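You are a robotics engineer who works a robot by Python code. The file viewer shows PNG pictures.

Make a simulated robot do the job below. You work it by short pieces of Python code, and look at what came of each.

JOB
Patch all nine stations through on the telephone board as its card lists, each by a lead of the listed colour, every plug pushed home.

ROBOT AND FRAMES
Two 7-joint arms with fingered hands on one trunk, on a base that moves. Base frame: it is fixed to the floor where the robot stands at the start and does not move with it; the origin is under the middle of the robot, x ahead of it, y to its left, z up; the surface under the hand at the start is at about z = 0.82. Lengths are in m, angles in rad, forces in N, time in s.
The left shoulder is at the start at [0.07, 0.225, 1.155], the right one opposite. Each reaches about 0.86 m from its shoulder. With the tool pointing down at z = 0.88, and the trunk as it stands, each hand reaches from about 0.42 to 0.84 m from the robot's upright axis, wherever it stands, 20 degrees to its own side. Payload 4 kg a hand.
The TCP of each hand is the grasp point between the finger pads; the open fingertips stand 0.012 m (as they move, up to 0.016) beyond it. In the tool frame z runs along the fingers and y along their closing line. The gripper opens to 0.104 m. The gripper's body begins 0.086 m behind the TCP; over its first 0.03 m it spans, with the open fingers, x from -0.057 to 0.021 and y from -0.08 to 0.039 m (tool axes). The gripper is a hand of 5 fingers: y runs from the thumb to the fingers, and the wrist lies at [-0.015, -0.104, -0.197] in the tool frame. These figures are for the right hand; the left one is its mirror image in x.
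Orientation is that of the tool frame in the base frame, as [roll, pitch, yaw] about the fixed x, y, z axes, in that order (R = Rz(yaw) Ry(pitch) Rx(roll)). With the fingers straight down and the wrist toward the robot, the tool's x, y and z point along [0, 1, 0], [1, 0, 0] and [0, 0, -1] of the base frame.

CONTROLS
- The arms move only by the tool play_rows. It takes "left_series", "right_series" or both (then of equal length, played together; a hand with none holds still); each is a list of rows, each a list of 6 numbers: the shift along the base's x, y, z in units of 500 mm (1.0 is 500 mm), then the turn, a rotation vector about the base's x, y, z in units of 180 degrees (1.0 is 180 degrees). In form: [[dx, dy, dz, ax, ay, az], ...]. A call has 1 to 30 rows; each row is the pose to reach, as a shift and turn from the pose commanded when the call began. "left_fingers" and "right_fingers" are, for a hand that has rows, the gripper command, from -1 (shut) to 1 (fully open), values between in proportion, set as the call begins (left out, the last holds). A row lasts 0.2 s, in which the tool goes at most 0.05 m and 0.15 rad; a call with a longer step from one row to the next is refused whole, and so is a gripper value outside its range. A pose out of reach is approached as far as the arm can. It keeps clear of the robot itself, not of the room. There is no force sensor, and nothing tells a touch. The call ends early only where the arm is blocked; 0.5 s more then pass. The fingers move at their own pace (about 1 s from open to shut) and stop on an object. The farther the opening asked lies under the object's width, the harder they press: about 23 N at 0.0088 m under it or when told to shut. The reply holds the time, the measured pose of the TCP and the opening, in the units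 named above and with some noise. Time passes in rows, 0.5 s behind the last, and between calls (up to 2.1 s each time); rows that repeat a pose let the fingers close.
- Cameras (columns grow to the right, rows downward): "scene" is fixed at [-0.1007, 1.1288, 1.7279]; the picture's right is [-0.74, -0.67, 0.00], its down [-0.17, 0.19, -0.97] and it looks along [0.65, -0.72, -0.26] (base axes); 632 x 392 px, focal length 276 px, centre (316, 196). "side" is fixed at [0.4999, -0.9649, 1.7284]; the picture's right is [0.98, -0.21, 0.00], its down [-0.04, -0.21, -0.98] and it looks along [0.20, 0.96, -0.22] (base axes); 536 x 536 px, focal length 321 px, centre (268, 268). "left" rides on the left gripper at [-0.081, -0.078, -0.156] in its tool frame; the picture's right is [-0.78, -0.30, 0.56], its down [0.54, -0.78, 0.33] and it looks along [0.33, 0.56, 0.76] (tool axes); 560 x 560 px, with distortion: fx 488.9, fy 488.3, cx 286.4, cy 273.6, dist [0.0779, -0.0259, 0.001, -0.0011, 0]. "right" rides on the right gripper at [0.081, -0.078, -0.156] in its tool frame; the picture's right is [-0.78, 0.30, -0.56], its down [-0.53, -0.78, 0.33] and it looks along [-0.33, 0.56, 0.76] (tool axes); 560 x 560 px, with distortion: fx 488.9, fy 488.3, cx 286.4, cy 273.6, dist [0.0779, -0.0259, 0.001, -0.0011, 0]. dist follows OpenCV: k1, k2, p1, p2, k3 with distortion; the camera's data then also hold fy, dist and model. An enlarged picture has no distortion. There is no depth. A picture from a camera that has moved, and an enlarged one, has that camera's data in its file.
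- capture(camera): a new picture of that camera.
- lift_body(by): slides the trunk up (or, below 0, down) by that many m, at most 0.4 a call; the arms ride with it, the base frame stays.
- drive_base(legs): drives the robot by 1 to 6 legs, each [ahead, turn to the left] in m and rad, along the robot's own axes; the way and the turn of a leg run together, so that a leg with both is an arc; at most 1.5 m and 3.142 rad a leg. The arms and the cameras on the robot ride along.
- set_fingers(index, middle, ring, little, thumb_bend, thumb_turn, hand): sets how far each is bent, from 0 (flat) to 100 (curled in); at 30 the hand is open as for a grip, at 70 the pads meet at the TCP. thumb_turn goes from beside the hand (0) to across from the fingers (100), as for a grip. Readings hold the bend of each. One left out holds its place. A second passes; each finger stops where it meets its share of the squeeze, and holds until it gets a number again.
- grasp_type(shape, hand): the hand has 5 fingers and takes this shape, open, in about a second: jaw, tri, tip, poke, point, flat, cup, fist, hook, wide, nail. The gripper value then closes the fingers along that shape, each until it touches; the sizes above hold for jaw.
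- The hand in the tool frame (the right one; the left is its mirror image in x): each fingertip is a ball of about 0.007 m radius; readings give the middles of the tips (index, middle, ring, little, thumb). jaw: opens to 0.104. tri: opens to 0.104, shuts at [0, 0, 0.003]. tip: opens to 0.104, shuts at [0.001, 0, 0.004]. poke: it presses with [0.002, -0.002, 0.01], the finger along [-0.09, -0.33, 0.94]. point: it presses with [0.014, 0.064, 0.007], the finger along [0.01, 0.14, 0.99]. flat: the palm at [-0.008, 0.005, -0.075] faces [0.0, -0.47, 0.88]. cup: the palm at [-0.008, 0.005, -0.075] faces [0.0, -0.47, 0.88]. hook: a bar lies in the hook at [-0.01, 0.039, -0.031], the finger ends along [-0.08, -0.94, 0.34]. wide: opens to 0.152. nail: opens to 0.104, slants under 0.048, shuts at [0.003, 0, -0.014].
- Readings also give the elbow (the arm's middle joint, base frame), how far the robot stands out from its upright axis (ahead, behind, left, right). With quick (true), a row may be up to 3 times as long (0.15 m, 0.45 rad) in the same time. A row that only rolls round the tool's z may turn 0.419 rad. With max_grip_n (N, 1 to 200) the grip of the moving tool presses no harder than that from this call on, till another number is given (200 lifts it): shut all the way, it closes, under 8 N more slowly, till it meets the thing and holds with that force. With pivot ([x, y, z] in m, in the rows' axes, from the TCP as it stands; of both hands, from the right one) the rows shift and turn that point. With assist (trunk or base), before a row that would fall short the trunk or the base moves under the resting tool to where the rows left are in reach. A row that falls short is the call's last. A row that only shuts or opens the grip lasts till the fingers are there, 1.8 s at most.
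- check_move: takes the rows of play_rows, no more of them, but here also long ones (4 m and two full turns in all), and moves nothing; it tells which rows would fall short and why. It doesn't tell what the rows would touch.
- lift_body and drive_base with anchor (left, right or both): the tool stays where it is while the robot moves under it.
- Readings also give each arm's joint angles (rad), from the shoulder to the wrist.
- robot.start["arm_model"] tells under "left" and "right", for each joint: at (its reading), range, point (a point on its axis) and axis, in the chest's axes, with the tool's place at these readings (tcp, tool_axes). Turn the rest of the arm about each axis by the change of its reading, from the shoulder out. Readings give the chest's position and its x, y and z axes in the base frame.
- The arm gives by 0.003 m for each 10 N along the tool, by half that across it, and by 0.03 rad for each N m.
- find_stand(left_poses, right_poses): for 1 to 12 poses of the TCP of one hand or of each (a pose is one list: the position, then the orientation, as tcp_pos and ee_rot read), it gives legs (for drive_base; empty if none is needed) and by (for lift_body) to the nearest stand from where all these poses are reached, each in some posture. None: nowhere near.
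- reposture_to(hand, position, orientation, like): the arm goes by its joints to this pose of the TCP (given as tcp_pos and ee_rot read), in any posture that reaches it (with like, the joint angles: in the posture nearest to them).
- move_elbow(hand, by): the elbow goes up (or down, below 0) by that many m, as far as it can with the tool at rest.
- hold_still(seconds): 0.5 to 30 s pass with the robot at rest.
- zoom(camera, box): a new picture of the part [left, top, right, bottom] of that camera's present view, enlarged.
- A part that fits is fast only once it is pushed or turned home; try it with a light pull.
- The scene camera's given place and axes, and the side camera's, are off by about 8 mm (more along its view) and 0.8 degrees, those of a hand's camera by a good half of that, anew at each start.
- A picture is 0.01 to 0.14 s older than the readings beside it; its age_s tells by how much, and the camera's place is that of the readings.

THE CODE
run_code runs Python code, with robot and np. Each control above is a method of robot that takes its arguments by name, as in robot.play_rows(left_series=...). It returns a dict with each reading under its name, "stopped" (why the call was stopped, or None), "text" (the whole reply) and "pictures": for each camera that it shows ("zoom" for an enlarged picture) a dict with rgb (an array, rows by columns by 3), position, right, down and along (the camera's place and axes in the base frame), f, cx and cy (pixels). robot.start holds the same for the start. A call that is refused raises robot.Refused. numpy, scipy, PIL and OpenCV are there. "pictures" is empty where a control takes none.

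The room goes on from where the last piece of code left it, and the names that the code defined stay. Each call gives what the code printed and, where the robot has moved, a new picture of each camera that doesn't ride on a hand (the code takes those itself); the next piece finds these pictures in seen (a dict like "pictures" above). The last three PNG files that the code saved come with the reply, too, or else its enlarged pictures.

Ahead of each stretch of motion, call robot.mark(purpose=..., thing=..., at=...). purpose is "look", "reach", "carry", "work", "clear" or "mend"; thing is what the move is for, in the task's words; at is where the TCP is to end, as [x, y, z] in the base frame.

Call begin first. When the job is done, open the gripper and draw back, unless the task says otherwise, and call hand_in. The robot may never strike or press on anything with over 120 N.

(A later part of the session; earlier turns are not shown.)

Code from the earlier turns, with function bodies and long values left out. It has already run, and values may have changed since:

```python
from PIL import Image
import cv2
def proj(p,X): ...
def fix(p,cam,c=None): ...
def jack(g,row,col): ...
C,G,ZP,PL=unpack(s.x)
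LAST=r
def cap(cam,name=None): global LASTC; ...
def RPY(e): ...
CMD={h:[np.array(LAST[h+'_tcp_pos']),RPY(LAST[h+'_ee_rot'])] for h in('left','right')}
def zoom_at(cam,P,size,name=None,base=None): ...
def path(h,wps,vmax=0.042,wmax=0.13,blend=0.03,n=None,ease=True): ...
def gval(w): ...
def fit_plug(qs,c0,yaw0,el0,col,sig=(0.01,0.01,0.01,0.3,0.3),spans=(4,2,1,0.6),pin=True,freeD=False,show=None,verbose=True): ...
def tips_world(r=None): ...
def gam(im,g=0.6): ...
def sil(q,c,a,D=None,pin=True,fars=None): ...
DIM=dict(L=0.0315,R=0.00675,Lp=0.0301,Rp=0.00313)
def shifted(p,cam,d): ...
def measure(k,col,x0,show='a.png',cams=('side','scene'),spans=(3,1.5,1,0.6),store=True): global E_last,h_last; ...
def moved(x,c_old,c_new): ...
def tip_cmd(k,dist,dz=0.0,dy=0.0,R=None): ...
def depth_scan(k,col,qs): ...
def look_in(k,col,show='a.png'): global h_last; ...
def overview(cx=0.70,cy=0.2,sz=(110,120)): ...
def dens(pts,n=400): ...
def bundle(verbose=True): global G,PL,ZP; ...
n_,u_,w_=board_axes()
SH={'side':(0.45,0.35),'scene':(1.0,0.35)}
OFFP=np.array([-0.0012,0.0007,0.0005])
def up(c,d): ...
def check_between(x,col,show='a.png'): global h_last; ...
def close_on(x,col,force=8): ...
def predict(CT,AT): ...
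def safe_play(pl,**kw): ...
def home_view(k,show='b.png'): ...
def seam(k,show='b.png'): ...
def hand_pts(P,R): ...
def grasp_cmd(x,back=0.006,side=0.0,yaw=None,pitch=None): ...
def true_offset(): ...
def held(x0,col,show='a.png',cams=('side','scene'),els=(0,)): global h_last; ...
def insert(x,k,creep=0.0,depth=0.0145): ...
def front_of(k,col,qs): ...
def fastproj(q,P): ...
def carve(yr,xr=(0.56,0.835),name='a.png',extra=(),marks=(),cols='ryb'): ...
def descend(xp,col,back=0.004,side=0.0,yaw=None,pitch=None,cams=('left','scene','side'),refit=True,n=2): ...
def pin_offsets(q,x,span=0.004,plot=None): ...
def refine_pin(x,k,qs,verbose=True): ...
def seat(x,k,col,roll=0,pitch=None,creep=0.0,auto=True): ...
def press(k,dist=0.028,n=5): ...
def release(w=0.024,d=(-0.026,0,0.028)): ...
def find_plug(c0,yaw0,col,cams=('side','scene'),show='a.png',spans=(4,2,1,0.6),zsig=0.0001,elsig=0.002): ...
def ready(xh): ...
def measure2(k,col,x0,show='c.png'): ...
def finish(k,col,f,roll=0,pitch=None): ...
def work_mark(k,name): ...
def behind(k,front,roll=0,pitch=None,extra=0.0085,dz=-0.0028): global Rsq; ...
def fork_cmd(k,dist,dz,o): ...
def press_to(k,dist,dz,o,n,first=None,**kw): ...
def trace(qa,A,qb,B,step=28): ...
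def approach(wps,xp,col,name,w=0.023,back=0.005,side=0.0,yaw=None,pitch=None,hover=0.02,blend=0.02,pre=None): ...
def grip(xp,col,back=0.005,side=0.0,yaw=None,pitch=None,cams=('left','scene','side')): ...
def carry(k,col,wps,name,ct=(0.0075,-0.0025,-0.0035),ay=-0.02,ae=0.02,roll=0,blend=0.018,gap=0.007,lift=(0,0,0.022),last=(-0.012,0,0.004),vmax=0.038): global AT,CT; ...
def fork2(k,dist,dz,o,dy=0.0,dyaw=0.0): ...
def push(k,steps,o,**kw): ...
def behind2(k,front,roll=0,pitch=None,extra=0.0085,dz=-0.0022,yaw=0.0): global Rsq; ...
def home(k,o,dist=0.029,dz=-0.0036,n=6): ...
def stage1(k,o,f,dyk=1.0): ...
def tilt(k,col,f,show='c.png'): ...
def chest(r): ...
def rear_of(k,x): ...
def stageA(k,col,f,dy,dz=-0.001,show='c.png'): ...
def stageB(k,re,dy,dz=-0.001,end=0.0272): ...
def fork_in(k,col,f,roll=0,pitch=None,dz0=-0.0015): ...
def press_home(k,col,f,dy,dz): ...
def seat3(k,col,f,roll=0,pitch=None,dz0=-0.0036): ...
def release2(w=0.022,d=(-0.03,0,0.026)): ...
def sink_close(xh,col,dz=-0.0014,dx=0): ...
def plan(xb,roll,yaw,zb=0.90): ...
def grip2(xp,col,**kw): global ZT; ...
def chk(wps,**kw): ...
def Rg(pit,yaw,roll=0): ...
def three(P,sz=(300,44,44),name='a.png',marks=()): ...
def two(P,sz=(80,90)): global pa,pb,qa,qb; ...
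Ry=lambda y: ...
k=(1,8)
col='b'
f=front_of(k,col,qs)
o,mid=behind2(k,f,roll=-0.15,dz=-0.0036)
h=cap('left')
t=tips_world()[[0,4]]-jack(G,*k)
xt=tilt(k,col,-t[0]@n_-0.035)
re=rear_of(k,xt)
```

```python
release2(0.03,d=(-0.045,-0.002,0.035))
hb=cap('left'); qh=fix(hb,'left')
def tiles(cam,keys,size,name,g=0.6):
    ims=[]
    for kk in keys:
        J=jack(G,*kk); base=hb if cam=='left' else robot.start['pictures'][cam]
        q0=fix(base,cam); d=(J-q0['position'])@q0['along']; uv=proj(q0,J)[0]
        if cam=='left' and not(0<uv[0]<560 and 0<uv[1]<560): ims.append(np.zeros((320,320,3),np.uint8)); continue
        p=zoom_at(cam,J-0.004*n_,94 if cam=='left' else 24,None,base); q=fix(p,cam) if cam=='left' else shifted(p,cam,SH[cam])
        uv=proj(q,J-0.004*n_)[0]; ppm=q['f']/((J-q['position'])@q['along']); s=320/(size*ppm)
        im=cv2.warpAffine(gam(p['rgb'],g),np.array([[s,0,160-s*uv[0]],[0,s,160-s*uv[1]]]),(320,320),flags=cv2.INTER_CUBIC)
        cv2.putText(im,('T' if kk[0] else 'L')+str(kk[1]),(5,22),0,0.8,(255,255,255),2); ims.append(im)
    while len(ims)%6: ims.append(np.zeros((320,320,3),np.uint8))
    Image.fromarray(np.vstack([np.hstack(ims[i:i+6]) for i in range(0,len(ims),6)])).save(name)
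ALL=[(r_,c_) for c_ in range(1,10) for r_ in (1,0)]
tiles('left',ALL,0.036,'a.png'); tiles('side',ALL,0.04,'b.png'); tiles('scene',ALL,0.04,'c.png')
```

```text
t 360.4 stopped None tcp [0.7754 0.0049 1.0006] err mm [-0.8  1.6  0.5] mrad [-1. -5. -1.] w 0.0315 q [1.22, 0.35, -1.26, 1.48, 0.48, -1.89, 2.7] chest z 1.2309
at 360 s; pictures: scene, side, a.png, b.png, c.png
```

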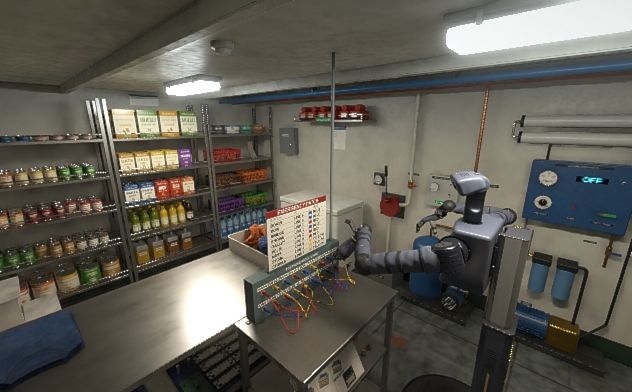

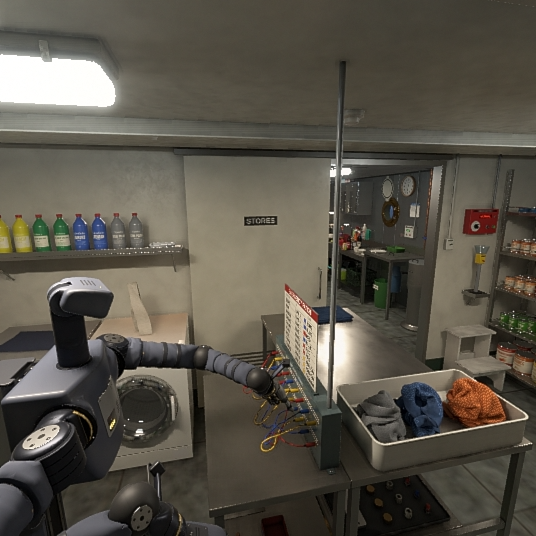

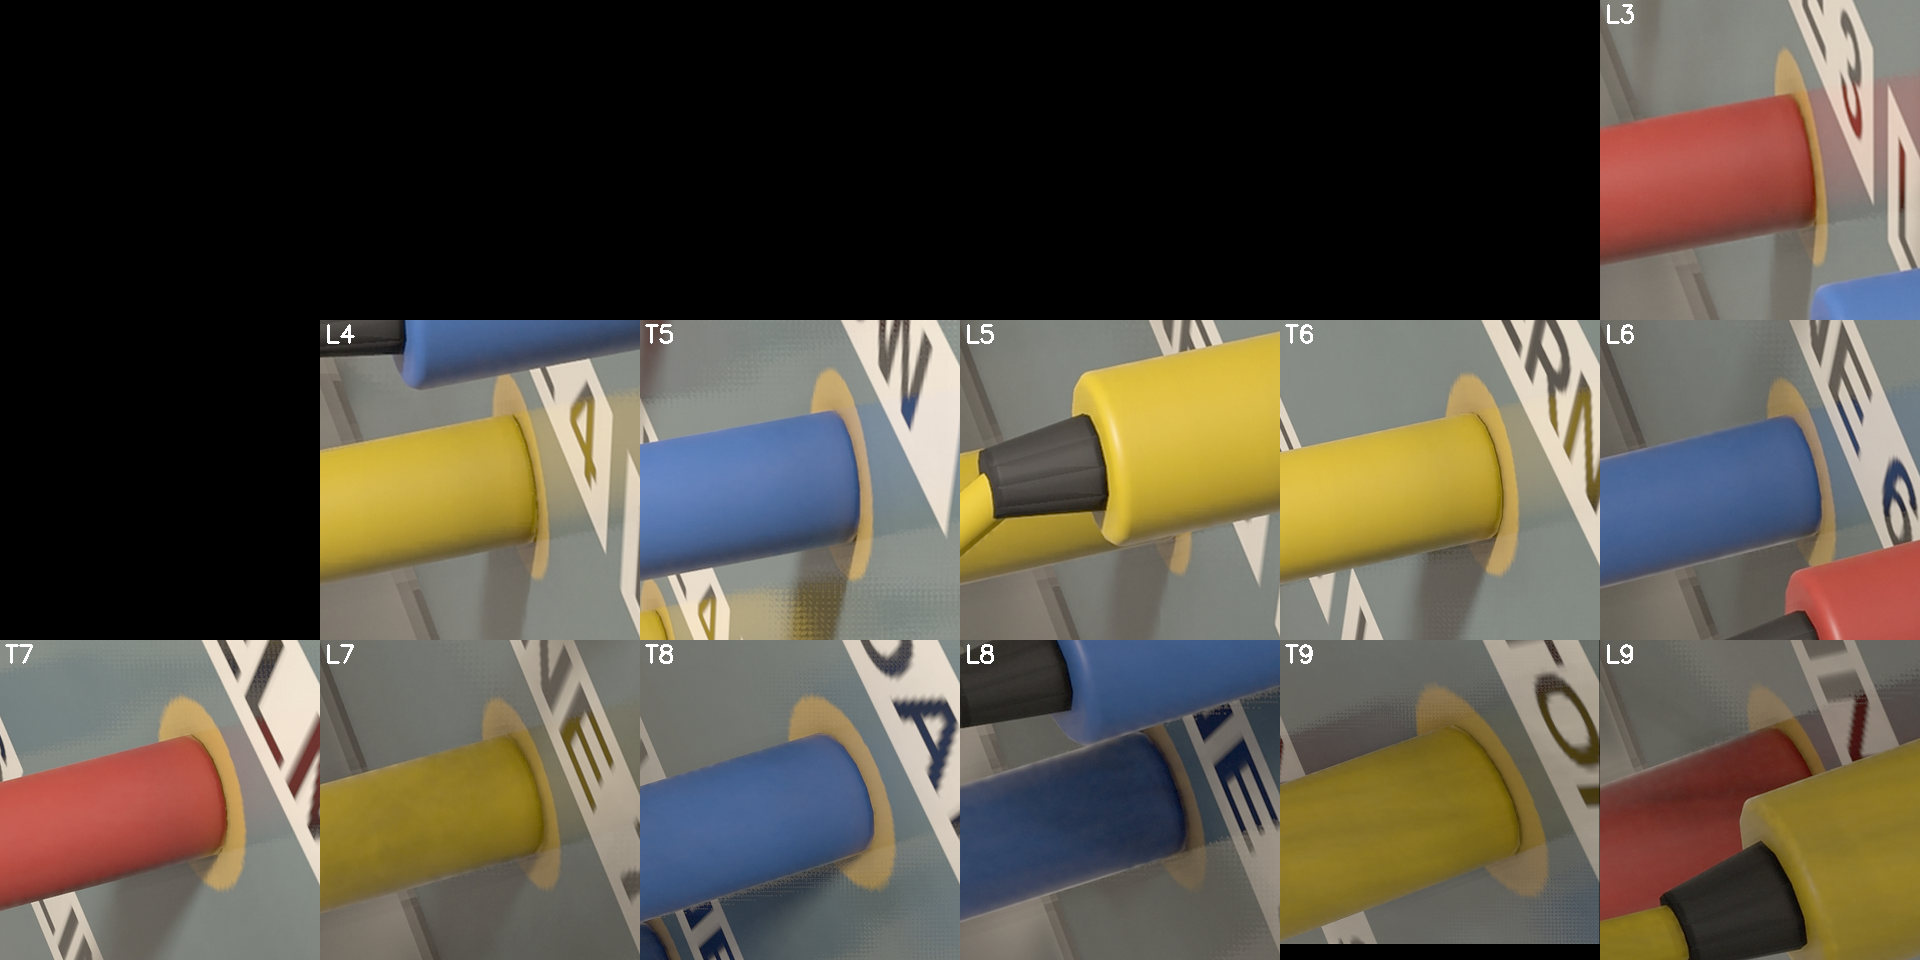

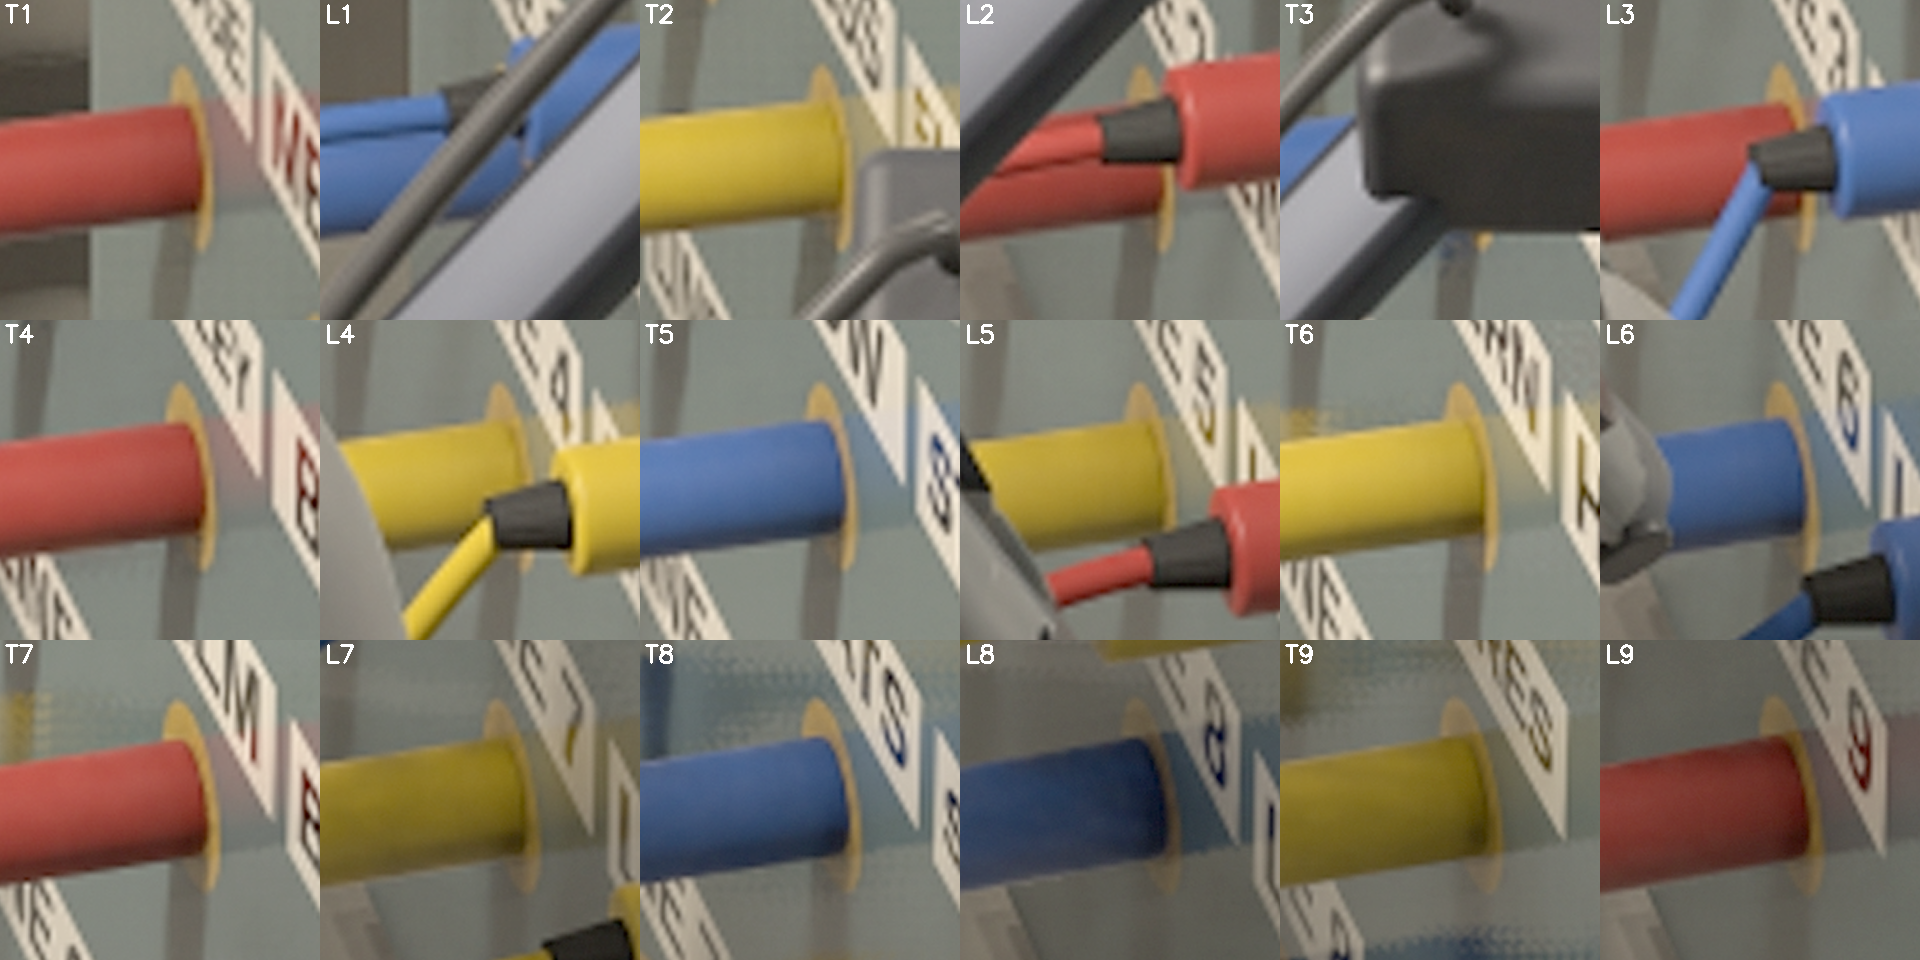

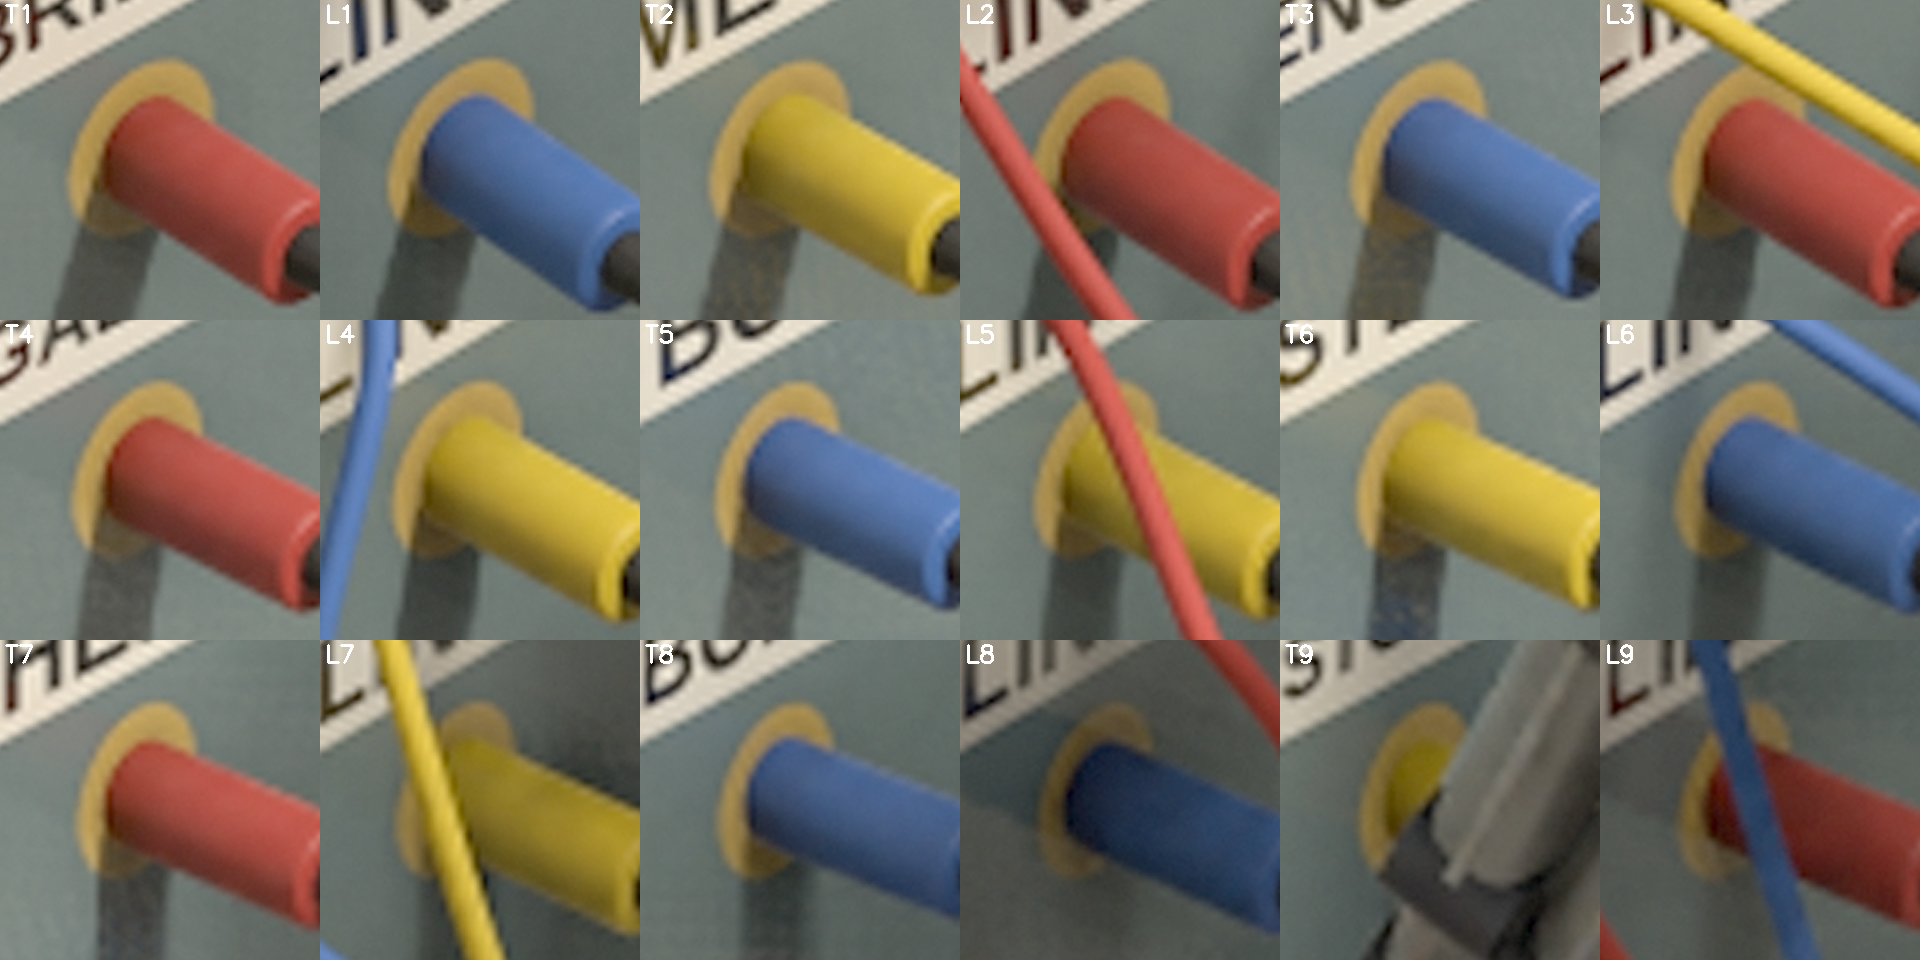

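```python
COL={(1,1):'r',(0,3):'r',(1,2):'y',(0,5):'y',(1,3):'b',(0,1):'b',(1,4):'r',(0,2):'r',(1,5):'b',(0,8):'b',(1,6):'y',(0,4):'y',(1,7):'r',(0,9):'r',(1,8):'b',(0,6):'b',(1,9):'y',(0,7):'y'}
ims=[]
for kk in [(0,8),(0,7),(0,6),(1,8)]:
    J=jack(G,*kk); acc=[]
    for i in range(4):
        p=zoom_at('left',J-0.004*n_,94,None,hb); acc.append(p['rgb'].astype(float))
    im=np.mean(acc,0); q=fix(p,'left'); uv=proj(q,J-0.002*n_)[0]; ppm=q['f']/((J-q['position'])@q['along']); s=480/(0.028*ppm)
    im=cv2.warpAffine(im,np.array([[s,0,240-s*uv[0]],[0,s,240-s*uv[1]]]),(480,480),flags=cv2.INTER_CUBIC)
    im=np.clip(im/np.percentile(im,90),0,1)**0.7*230; ims.append(im.astype(np.uint8))
Image.fromarray(np.hstack(ims)).save('a.png')
def depth_of(kk,cams=('side','scene')):
    J=jack(G,*kk); out=[]
    for cam in cams:
        q=shifted(zoom_at(cam,J-0.016*n_,32 if cam=='side' else 36,None,robot.start['pictures'][cam]),cam,SH[cam])
        c0=J-0.016*n_; xx=fit_plug([q],c0,G[3],0,COL[kk],sig=(0.004,0.0003,0.0003,0.01,0.01),spans=(1.5,1,0.6),pin=False,verbose=False)
        out.append(round(float(-(xx[:3]-c0)@n_*1000),2))
    return out
for kk in ALL: print(('T' if kk[0] else 'L')+str(kk[1]),depth_of(kk),end='; ')
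```

```text
T1 [0.86, 0.31]; L1 [0.14, -0.06]; T2 [0.57, 0.1]; L2 [-0.36, 0.28]; T3 [0.23, 0.13]; L3 [-1.96, 0.81]; T4 [0.04, 0.16]; L4 [-0.1, 1.03]; T5 [-0.08, 0.11]; L5 [-0.04, 0.43]; T6 [0.37, -0.03]; L6 [-0.15, 0.13]; T7 [0.26, 0.42]; L7 [0.22, 0.11]; T8 [-0.29, 0.26]; L8 [-0.05, 0.3]; T9 [0.22, 0.0]; L9 [-0.04, 0.35];
at 360 s; pictures: a.png
```

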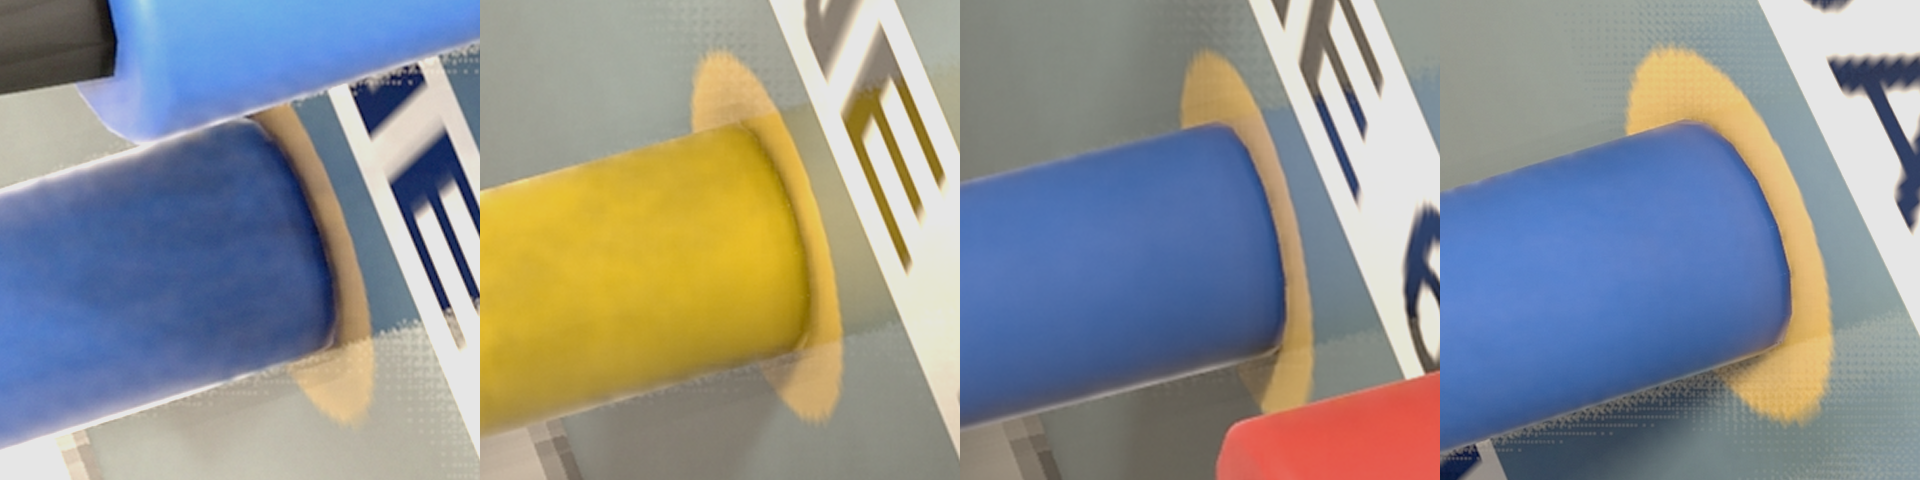

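```python
c=tuple(CMD['left']); PF=np.array([0.57,0.17,1.06])
wf=[(c[0]+[-0.05,0.01,0.035],Rg(27,-0.05,-0.2)),(PF,Rg(3,-0.35,-0.35))]
chk(wf)
robot.mark(purpose='clear',thing='patched board',at=PF.tolist())
r=safe_play(path('left',wf,blend=0.03,vmax=0.04),lf=1.0)
```

```text
every row is in reach

t 362.7 stopped None tcp [0.5693 0.1739 1.0609] err mm [-0.7  3.9  0.9] mrad [-1. -5. -1.] w 0.1041 q [1.48, 1.16, -1.29, 2.06, 1.34, -1.87, 2.08] chest z 1.23
at 363 s; pictures: scene, side
```

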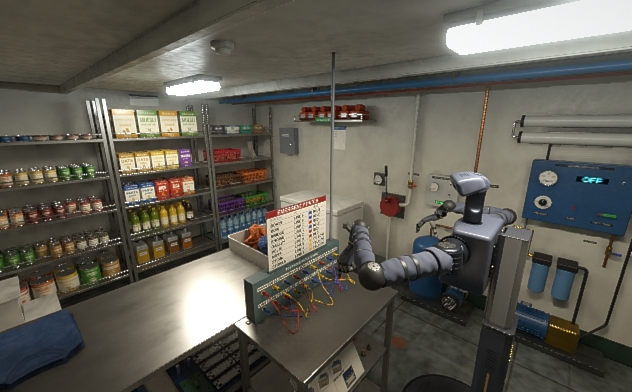

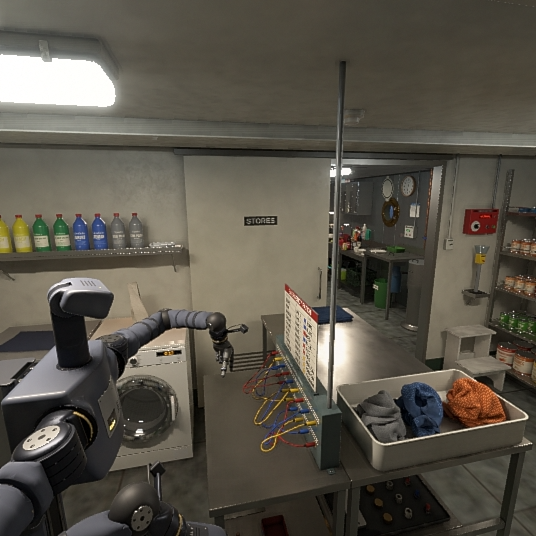

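```python
tiles('side',ALL,0.04,'c.png')
pa=zoom_at('side',np.array([0.75,0.17,0.9]),120,None,robot.start['pictures']['side']); pb=zoom_at('scene',np.array([0.80,0.22,0.98]),140,None,robot.start['pictures']['scene'])
Image.fromarray(cv2.resize(gam(pa['rgb'],0.7),(1300,1300),interpolation=cv2.INTER_CUBIC)).save('a.png')
pb2=zoom_at('scene',np.array([0.76,0.22,0.89]),130,None,robot.start['pictures']['scene'])
Image.fromarray(np.vstack([cv2.resize(gam(q['rgb'],0.7),(1400,868),interpolation=cv2.INTER_CUBIC) for q in (zoom_at('scene',np.array([0.87,0.2,1.13]),110,None,robot.start['pictures']['scene']),pb2)])).save('b.png')
for kk in ALL: print(('T' if kk[0] else 'L')+str(kk[1]),depth_of(kk),end='; ')
print(LAST['left_grip_width'],LAST['right_grip_width'],LAST['right_tcp_pos'])
```

```text
T1 [0.12, 1.06]; L1 [0.03, -0.03]; T2 [0.59, 1.3]; L2 [0.09, 0.34]; T3 [0.04, 0.16]; L3 [0.24, 0.53]; T4 [0.07, 0.2]; L4 [0.33, 0.73]; T5 [0.16, -0.08]; L5 [0.24, 0.33]; T6 [0.64, -0.05]; L6 [-0.11, 0.17]; T7 [0.31, 0.24]; L7 [0.43, 0.06]; T8 [-0.24, 0.19]; L8 [-0.06, 0.42]; T9 [0.36, 0.04]; L9 [-0.22, -0.12]; 0.1041 0.1035 [0.4796, -0.5209, 1.06]
at 363 s; pictures: c.png, a.png, b.png
```

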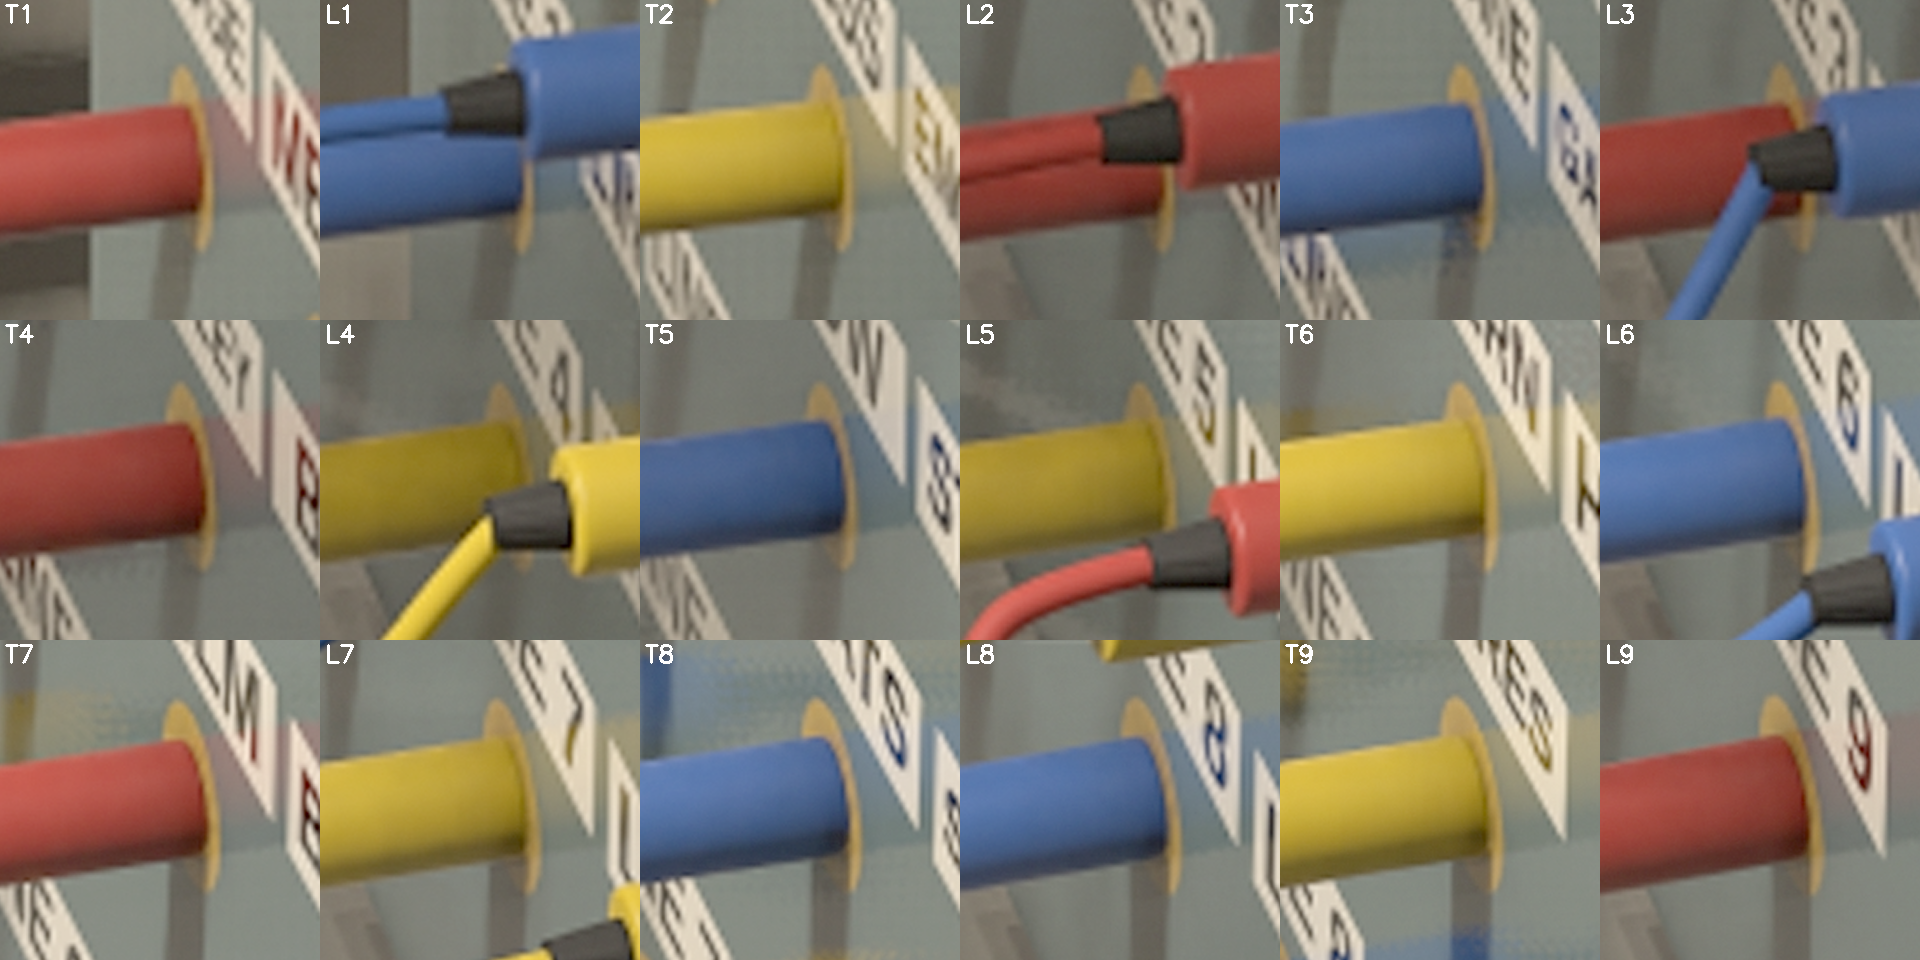

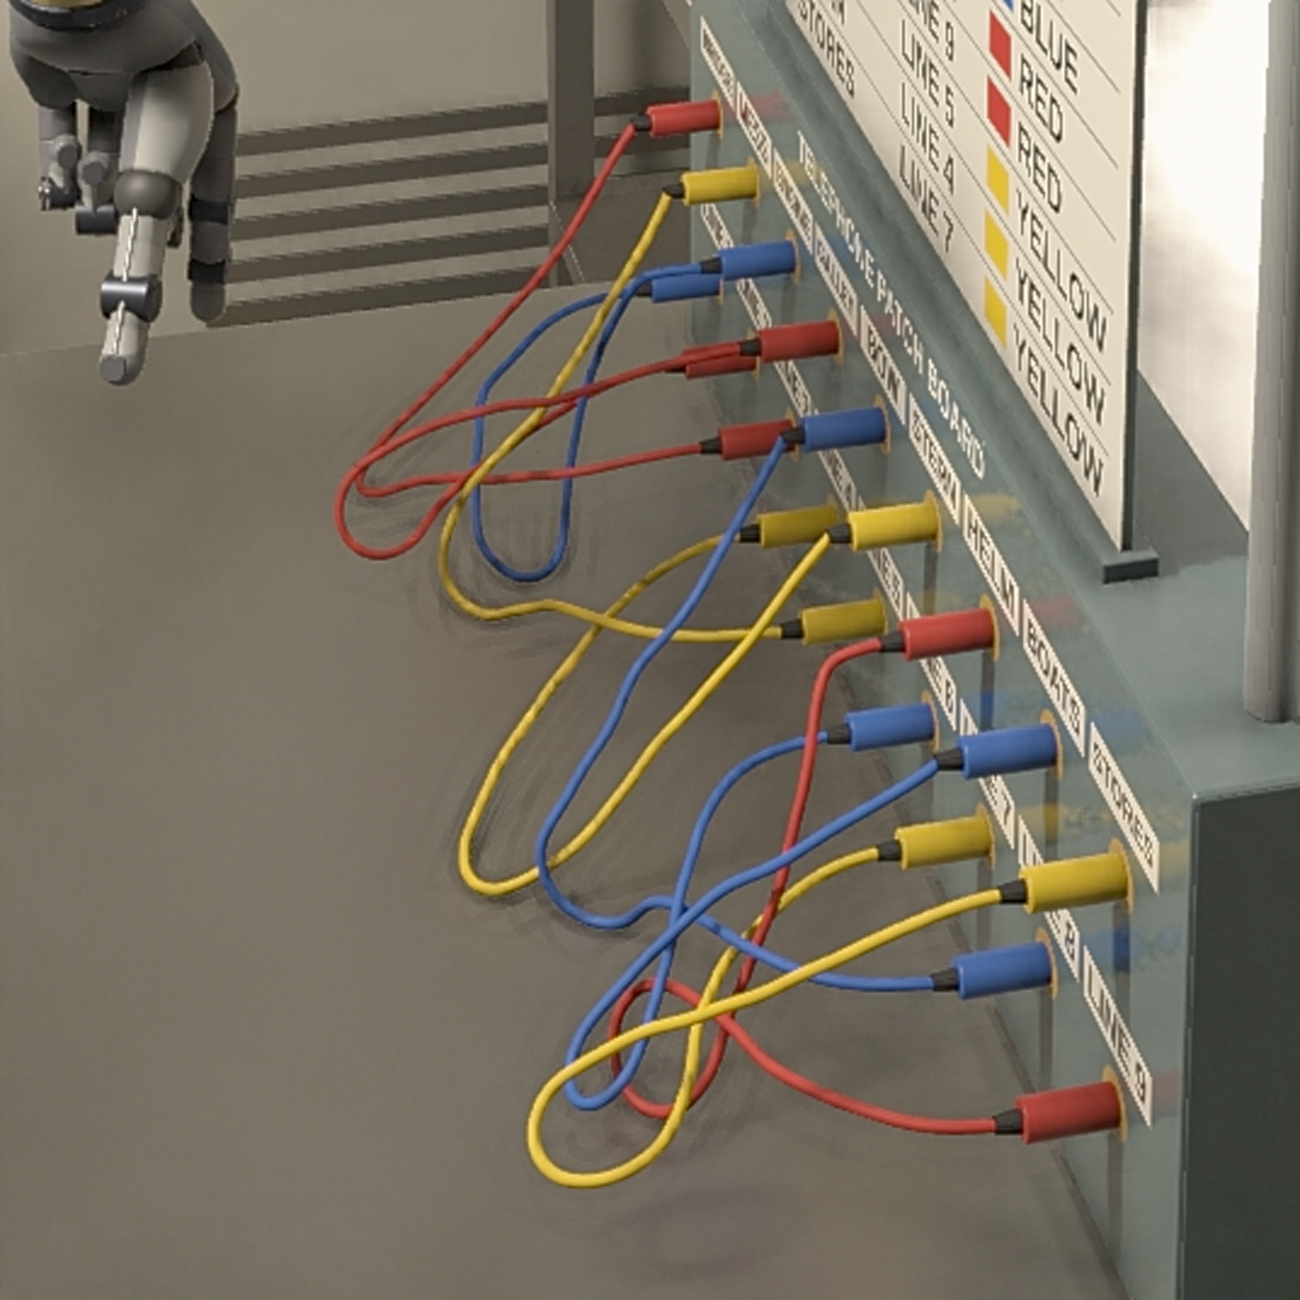

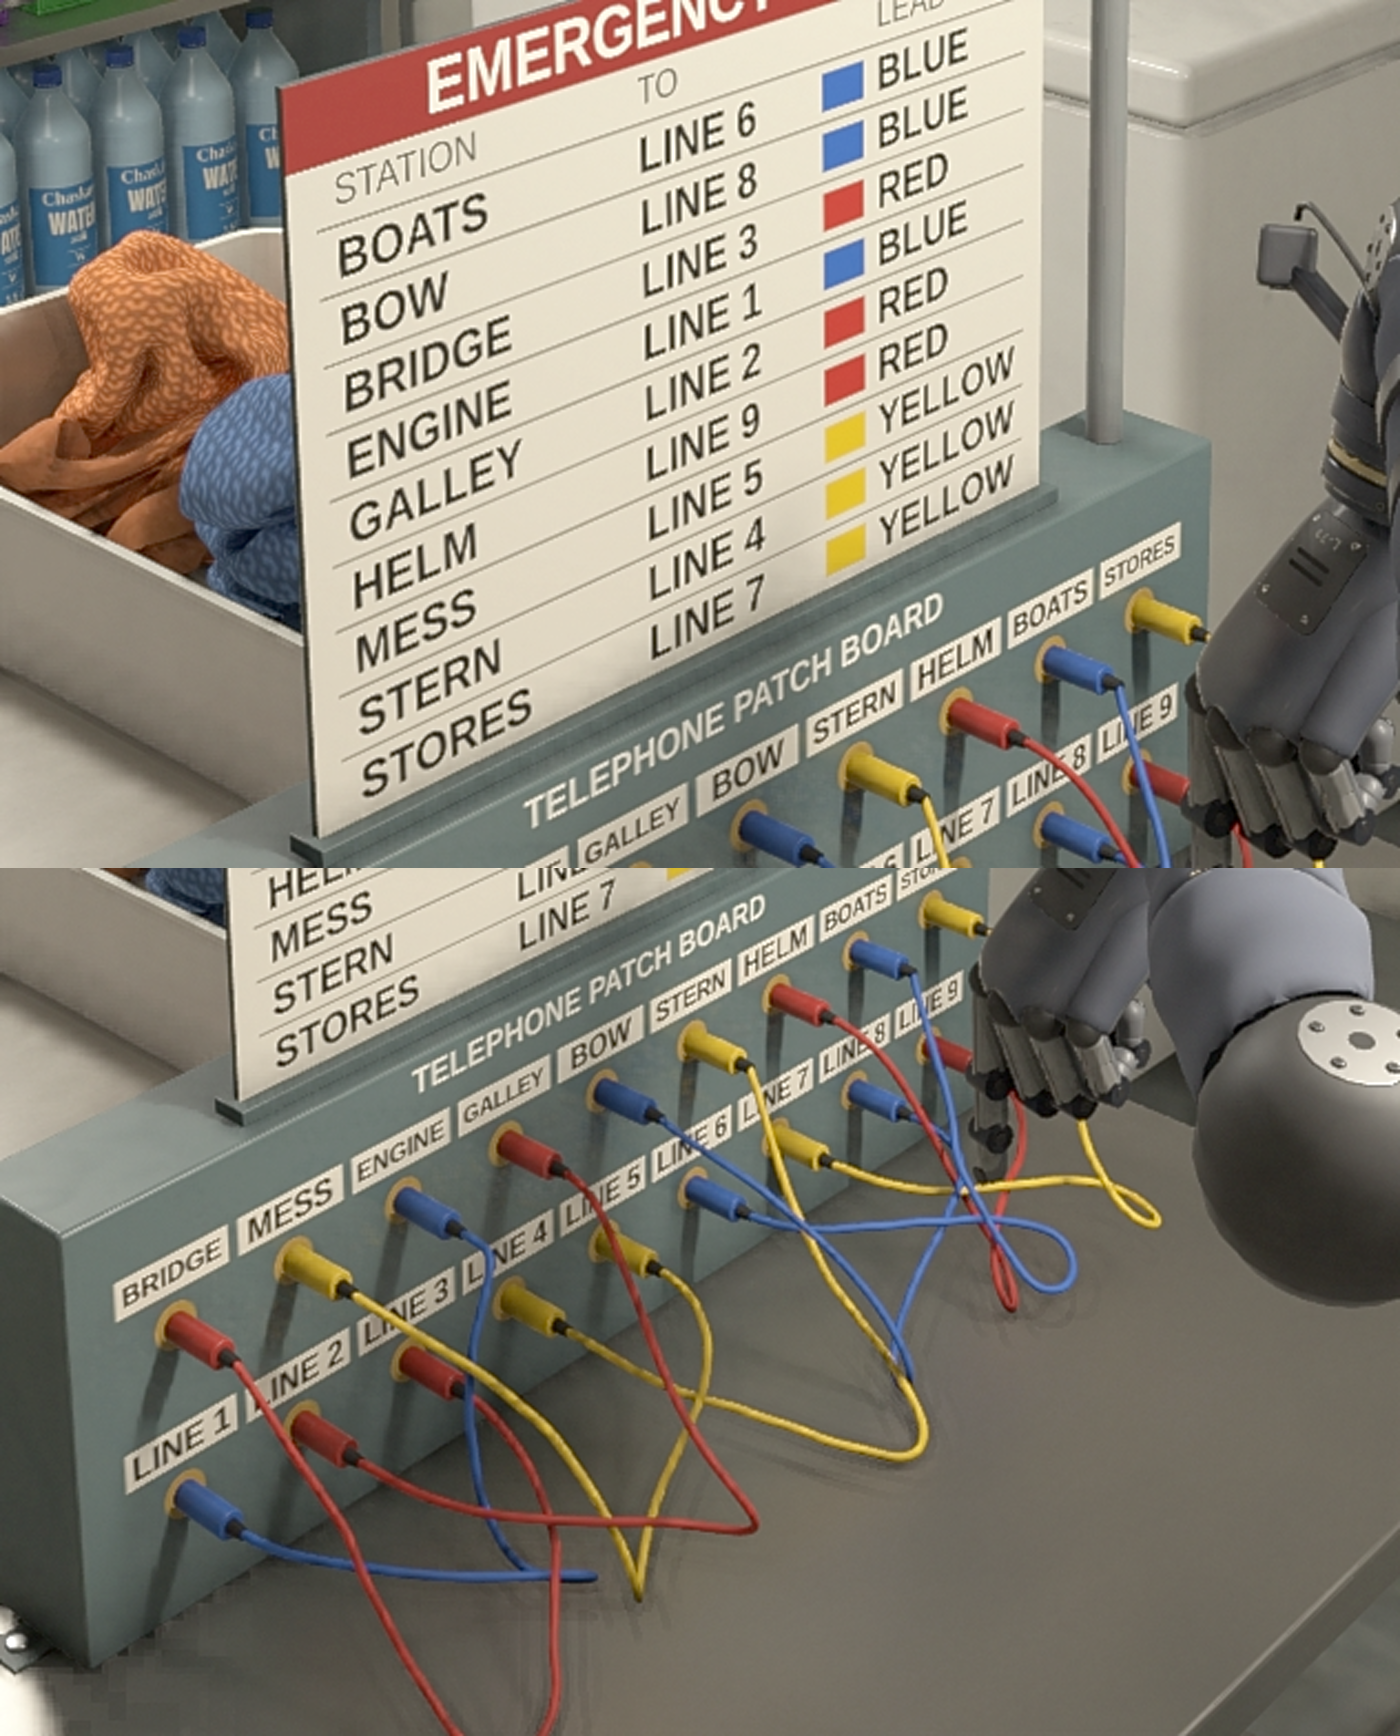

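```python
hb=cap('left'); tiles('left',ALL,0.036,'a.png')
ims=[]
for kk in [(1,1),(1,2),(1,6),(1,9)]:
    J=jack(G,*kk); acc=[]
    for i in range(5):
        p=zoom_at('side',J-0.016*n_,24,None,robot.start['pictures']['side']); acc.append(p['rgb'].astype(float))
    q=shifted(p,'side',SH['side']); im=np.mean(acc,0); uv=proj(q,J-0.016*n_)[0]; ppm=q['f']/((J-q['position'])@q['along']); s=480/(0.056*ppm)
    im=cv2.warpAffine(gam(im.astype(np.uint8),0.6),np.array([[s,0,240-s*uv[0]],[0,s,240-s*uv[1]]]),(480,480),flags=cv2.INTER_CUBIC)
    P,_,_=sil(q,J-0.016*n_,n_,DIM,False)
    for u in proj(q,P): cv2.circle(im,tuple(np.round((u-uv)*s+240).astype(int)),1,(0,255,0),-1)
    ims.append(im)
Image.fromarray(np.hstack(ims)).save('b.png')
```

```text
at 363 s; pictures: a.png, b.png
```

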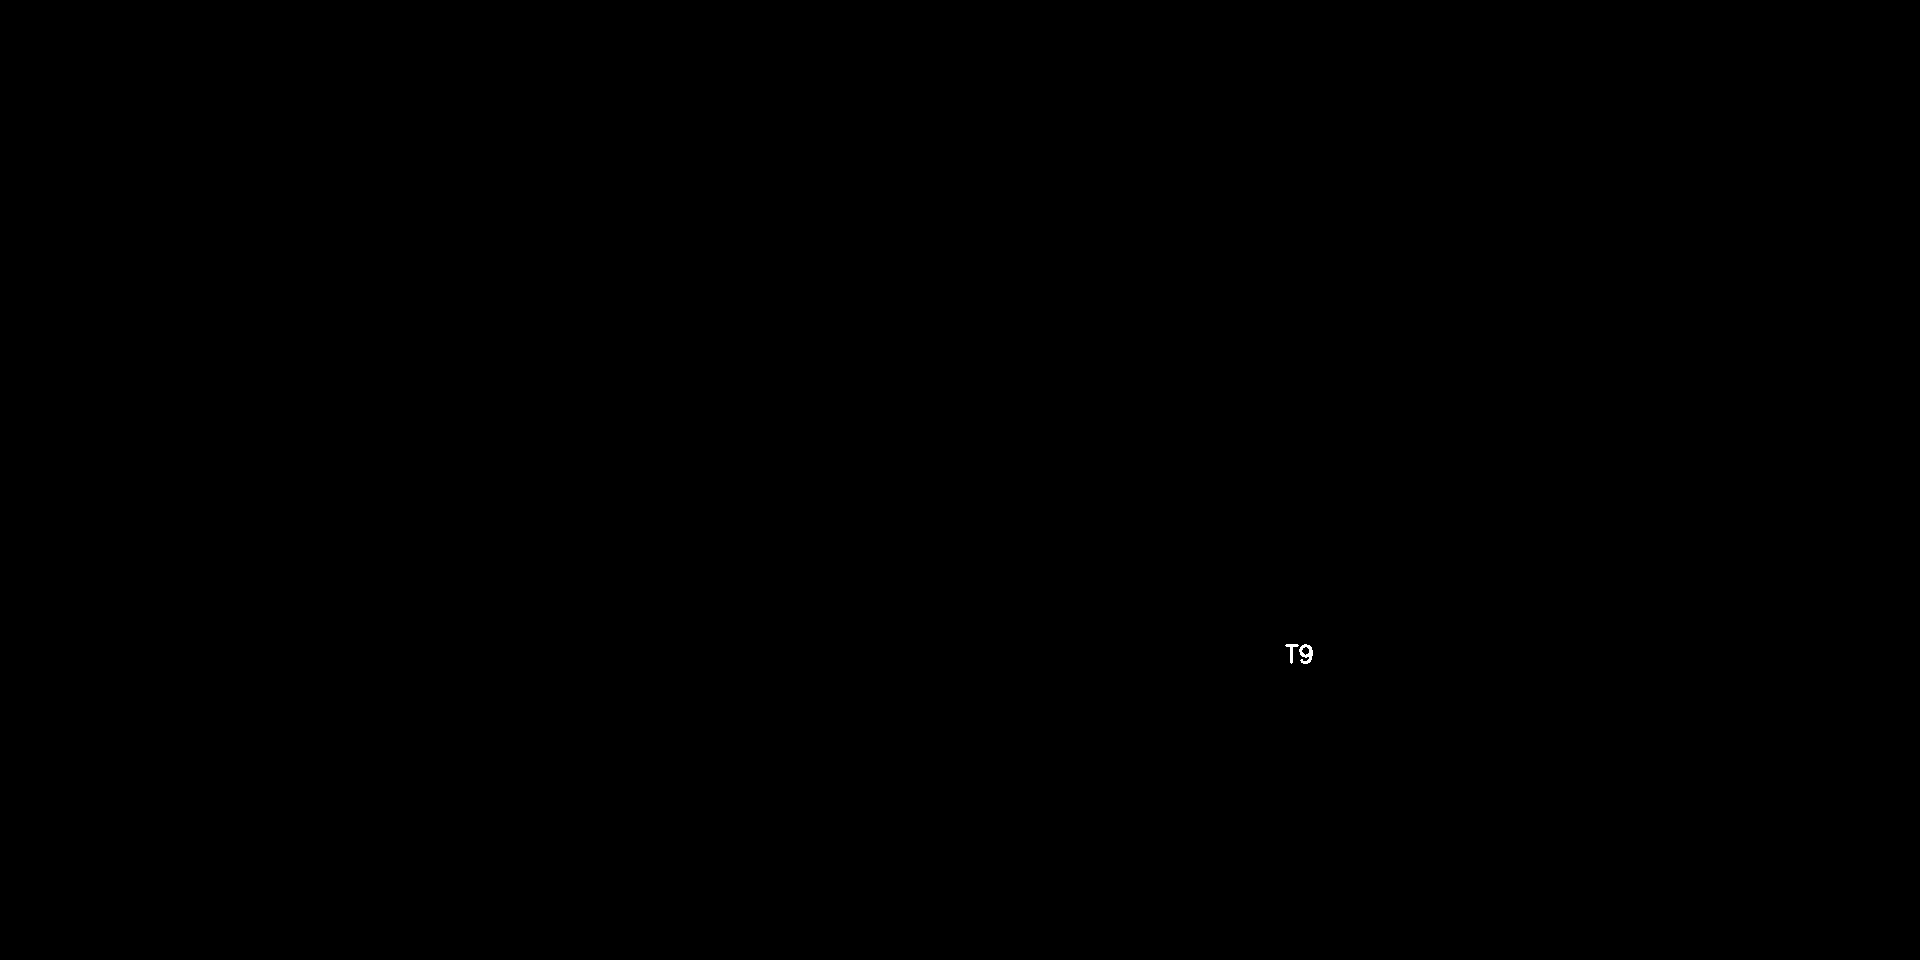

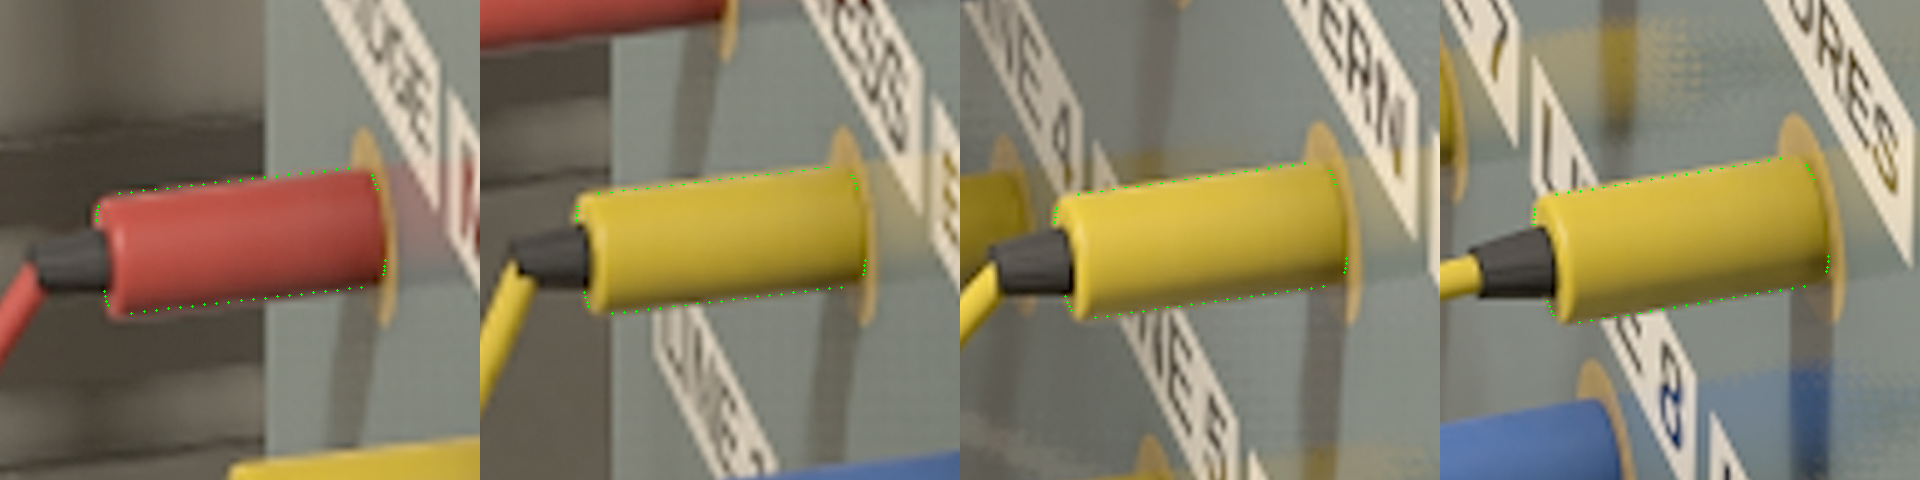

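Request:
hand_in()

```text
Handed in.
```

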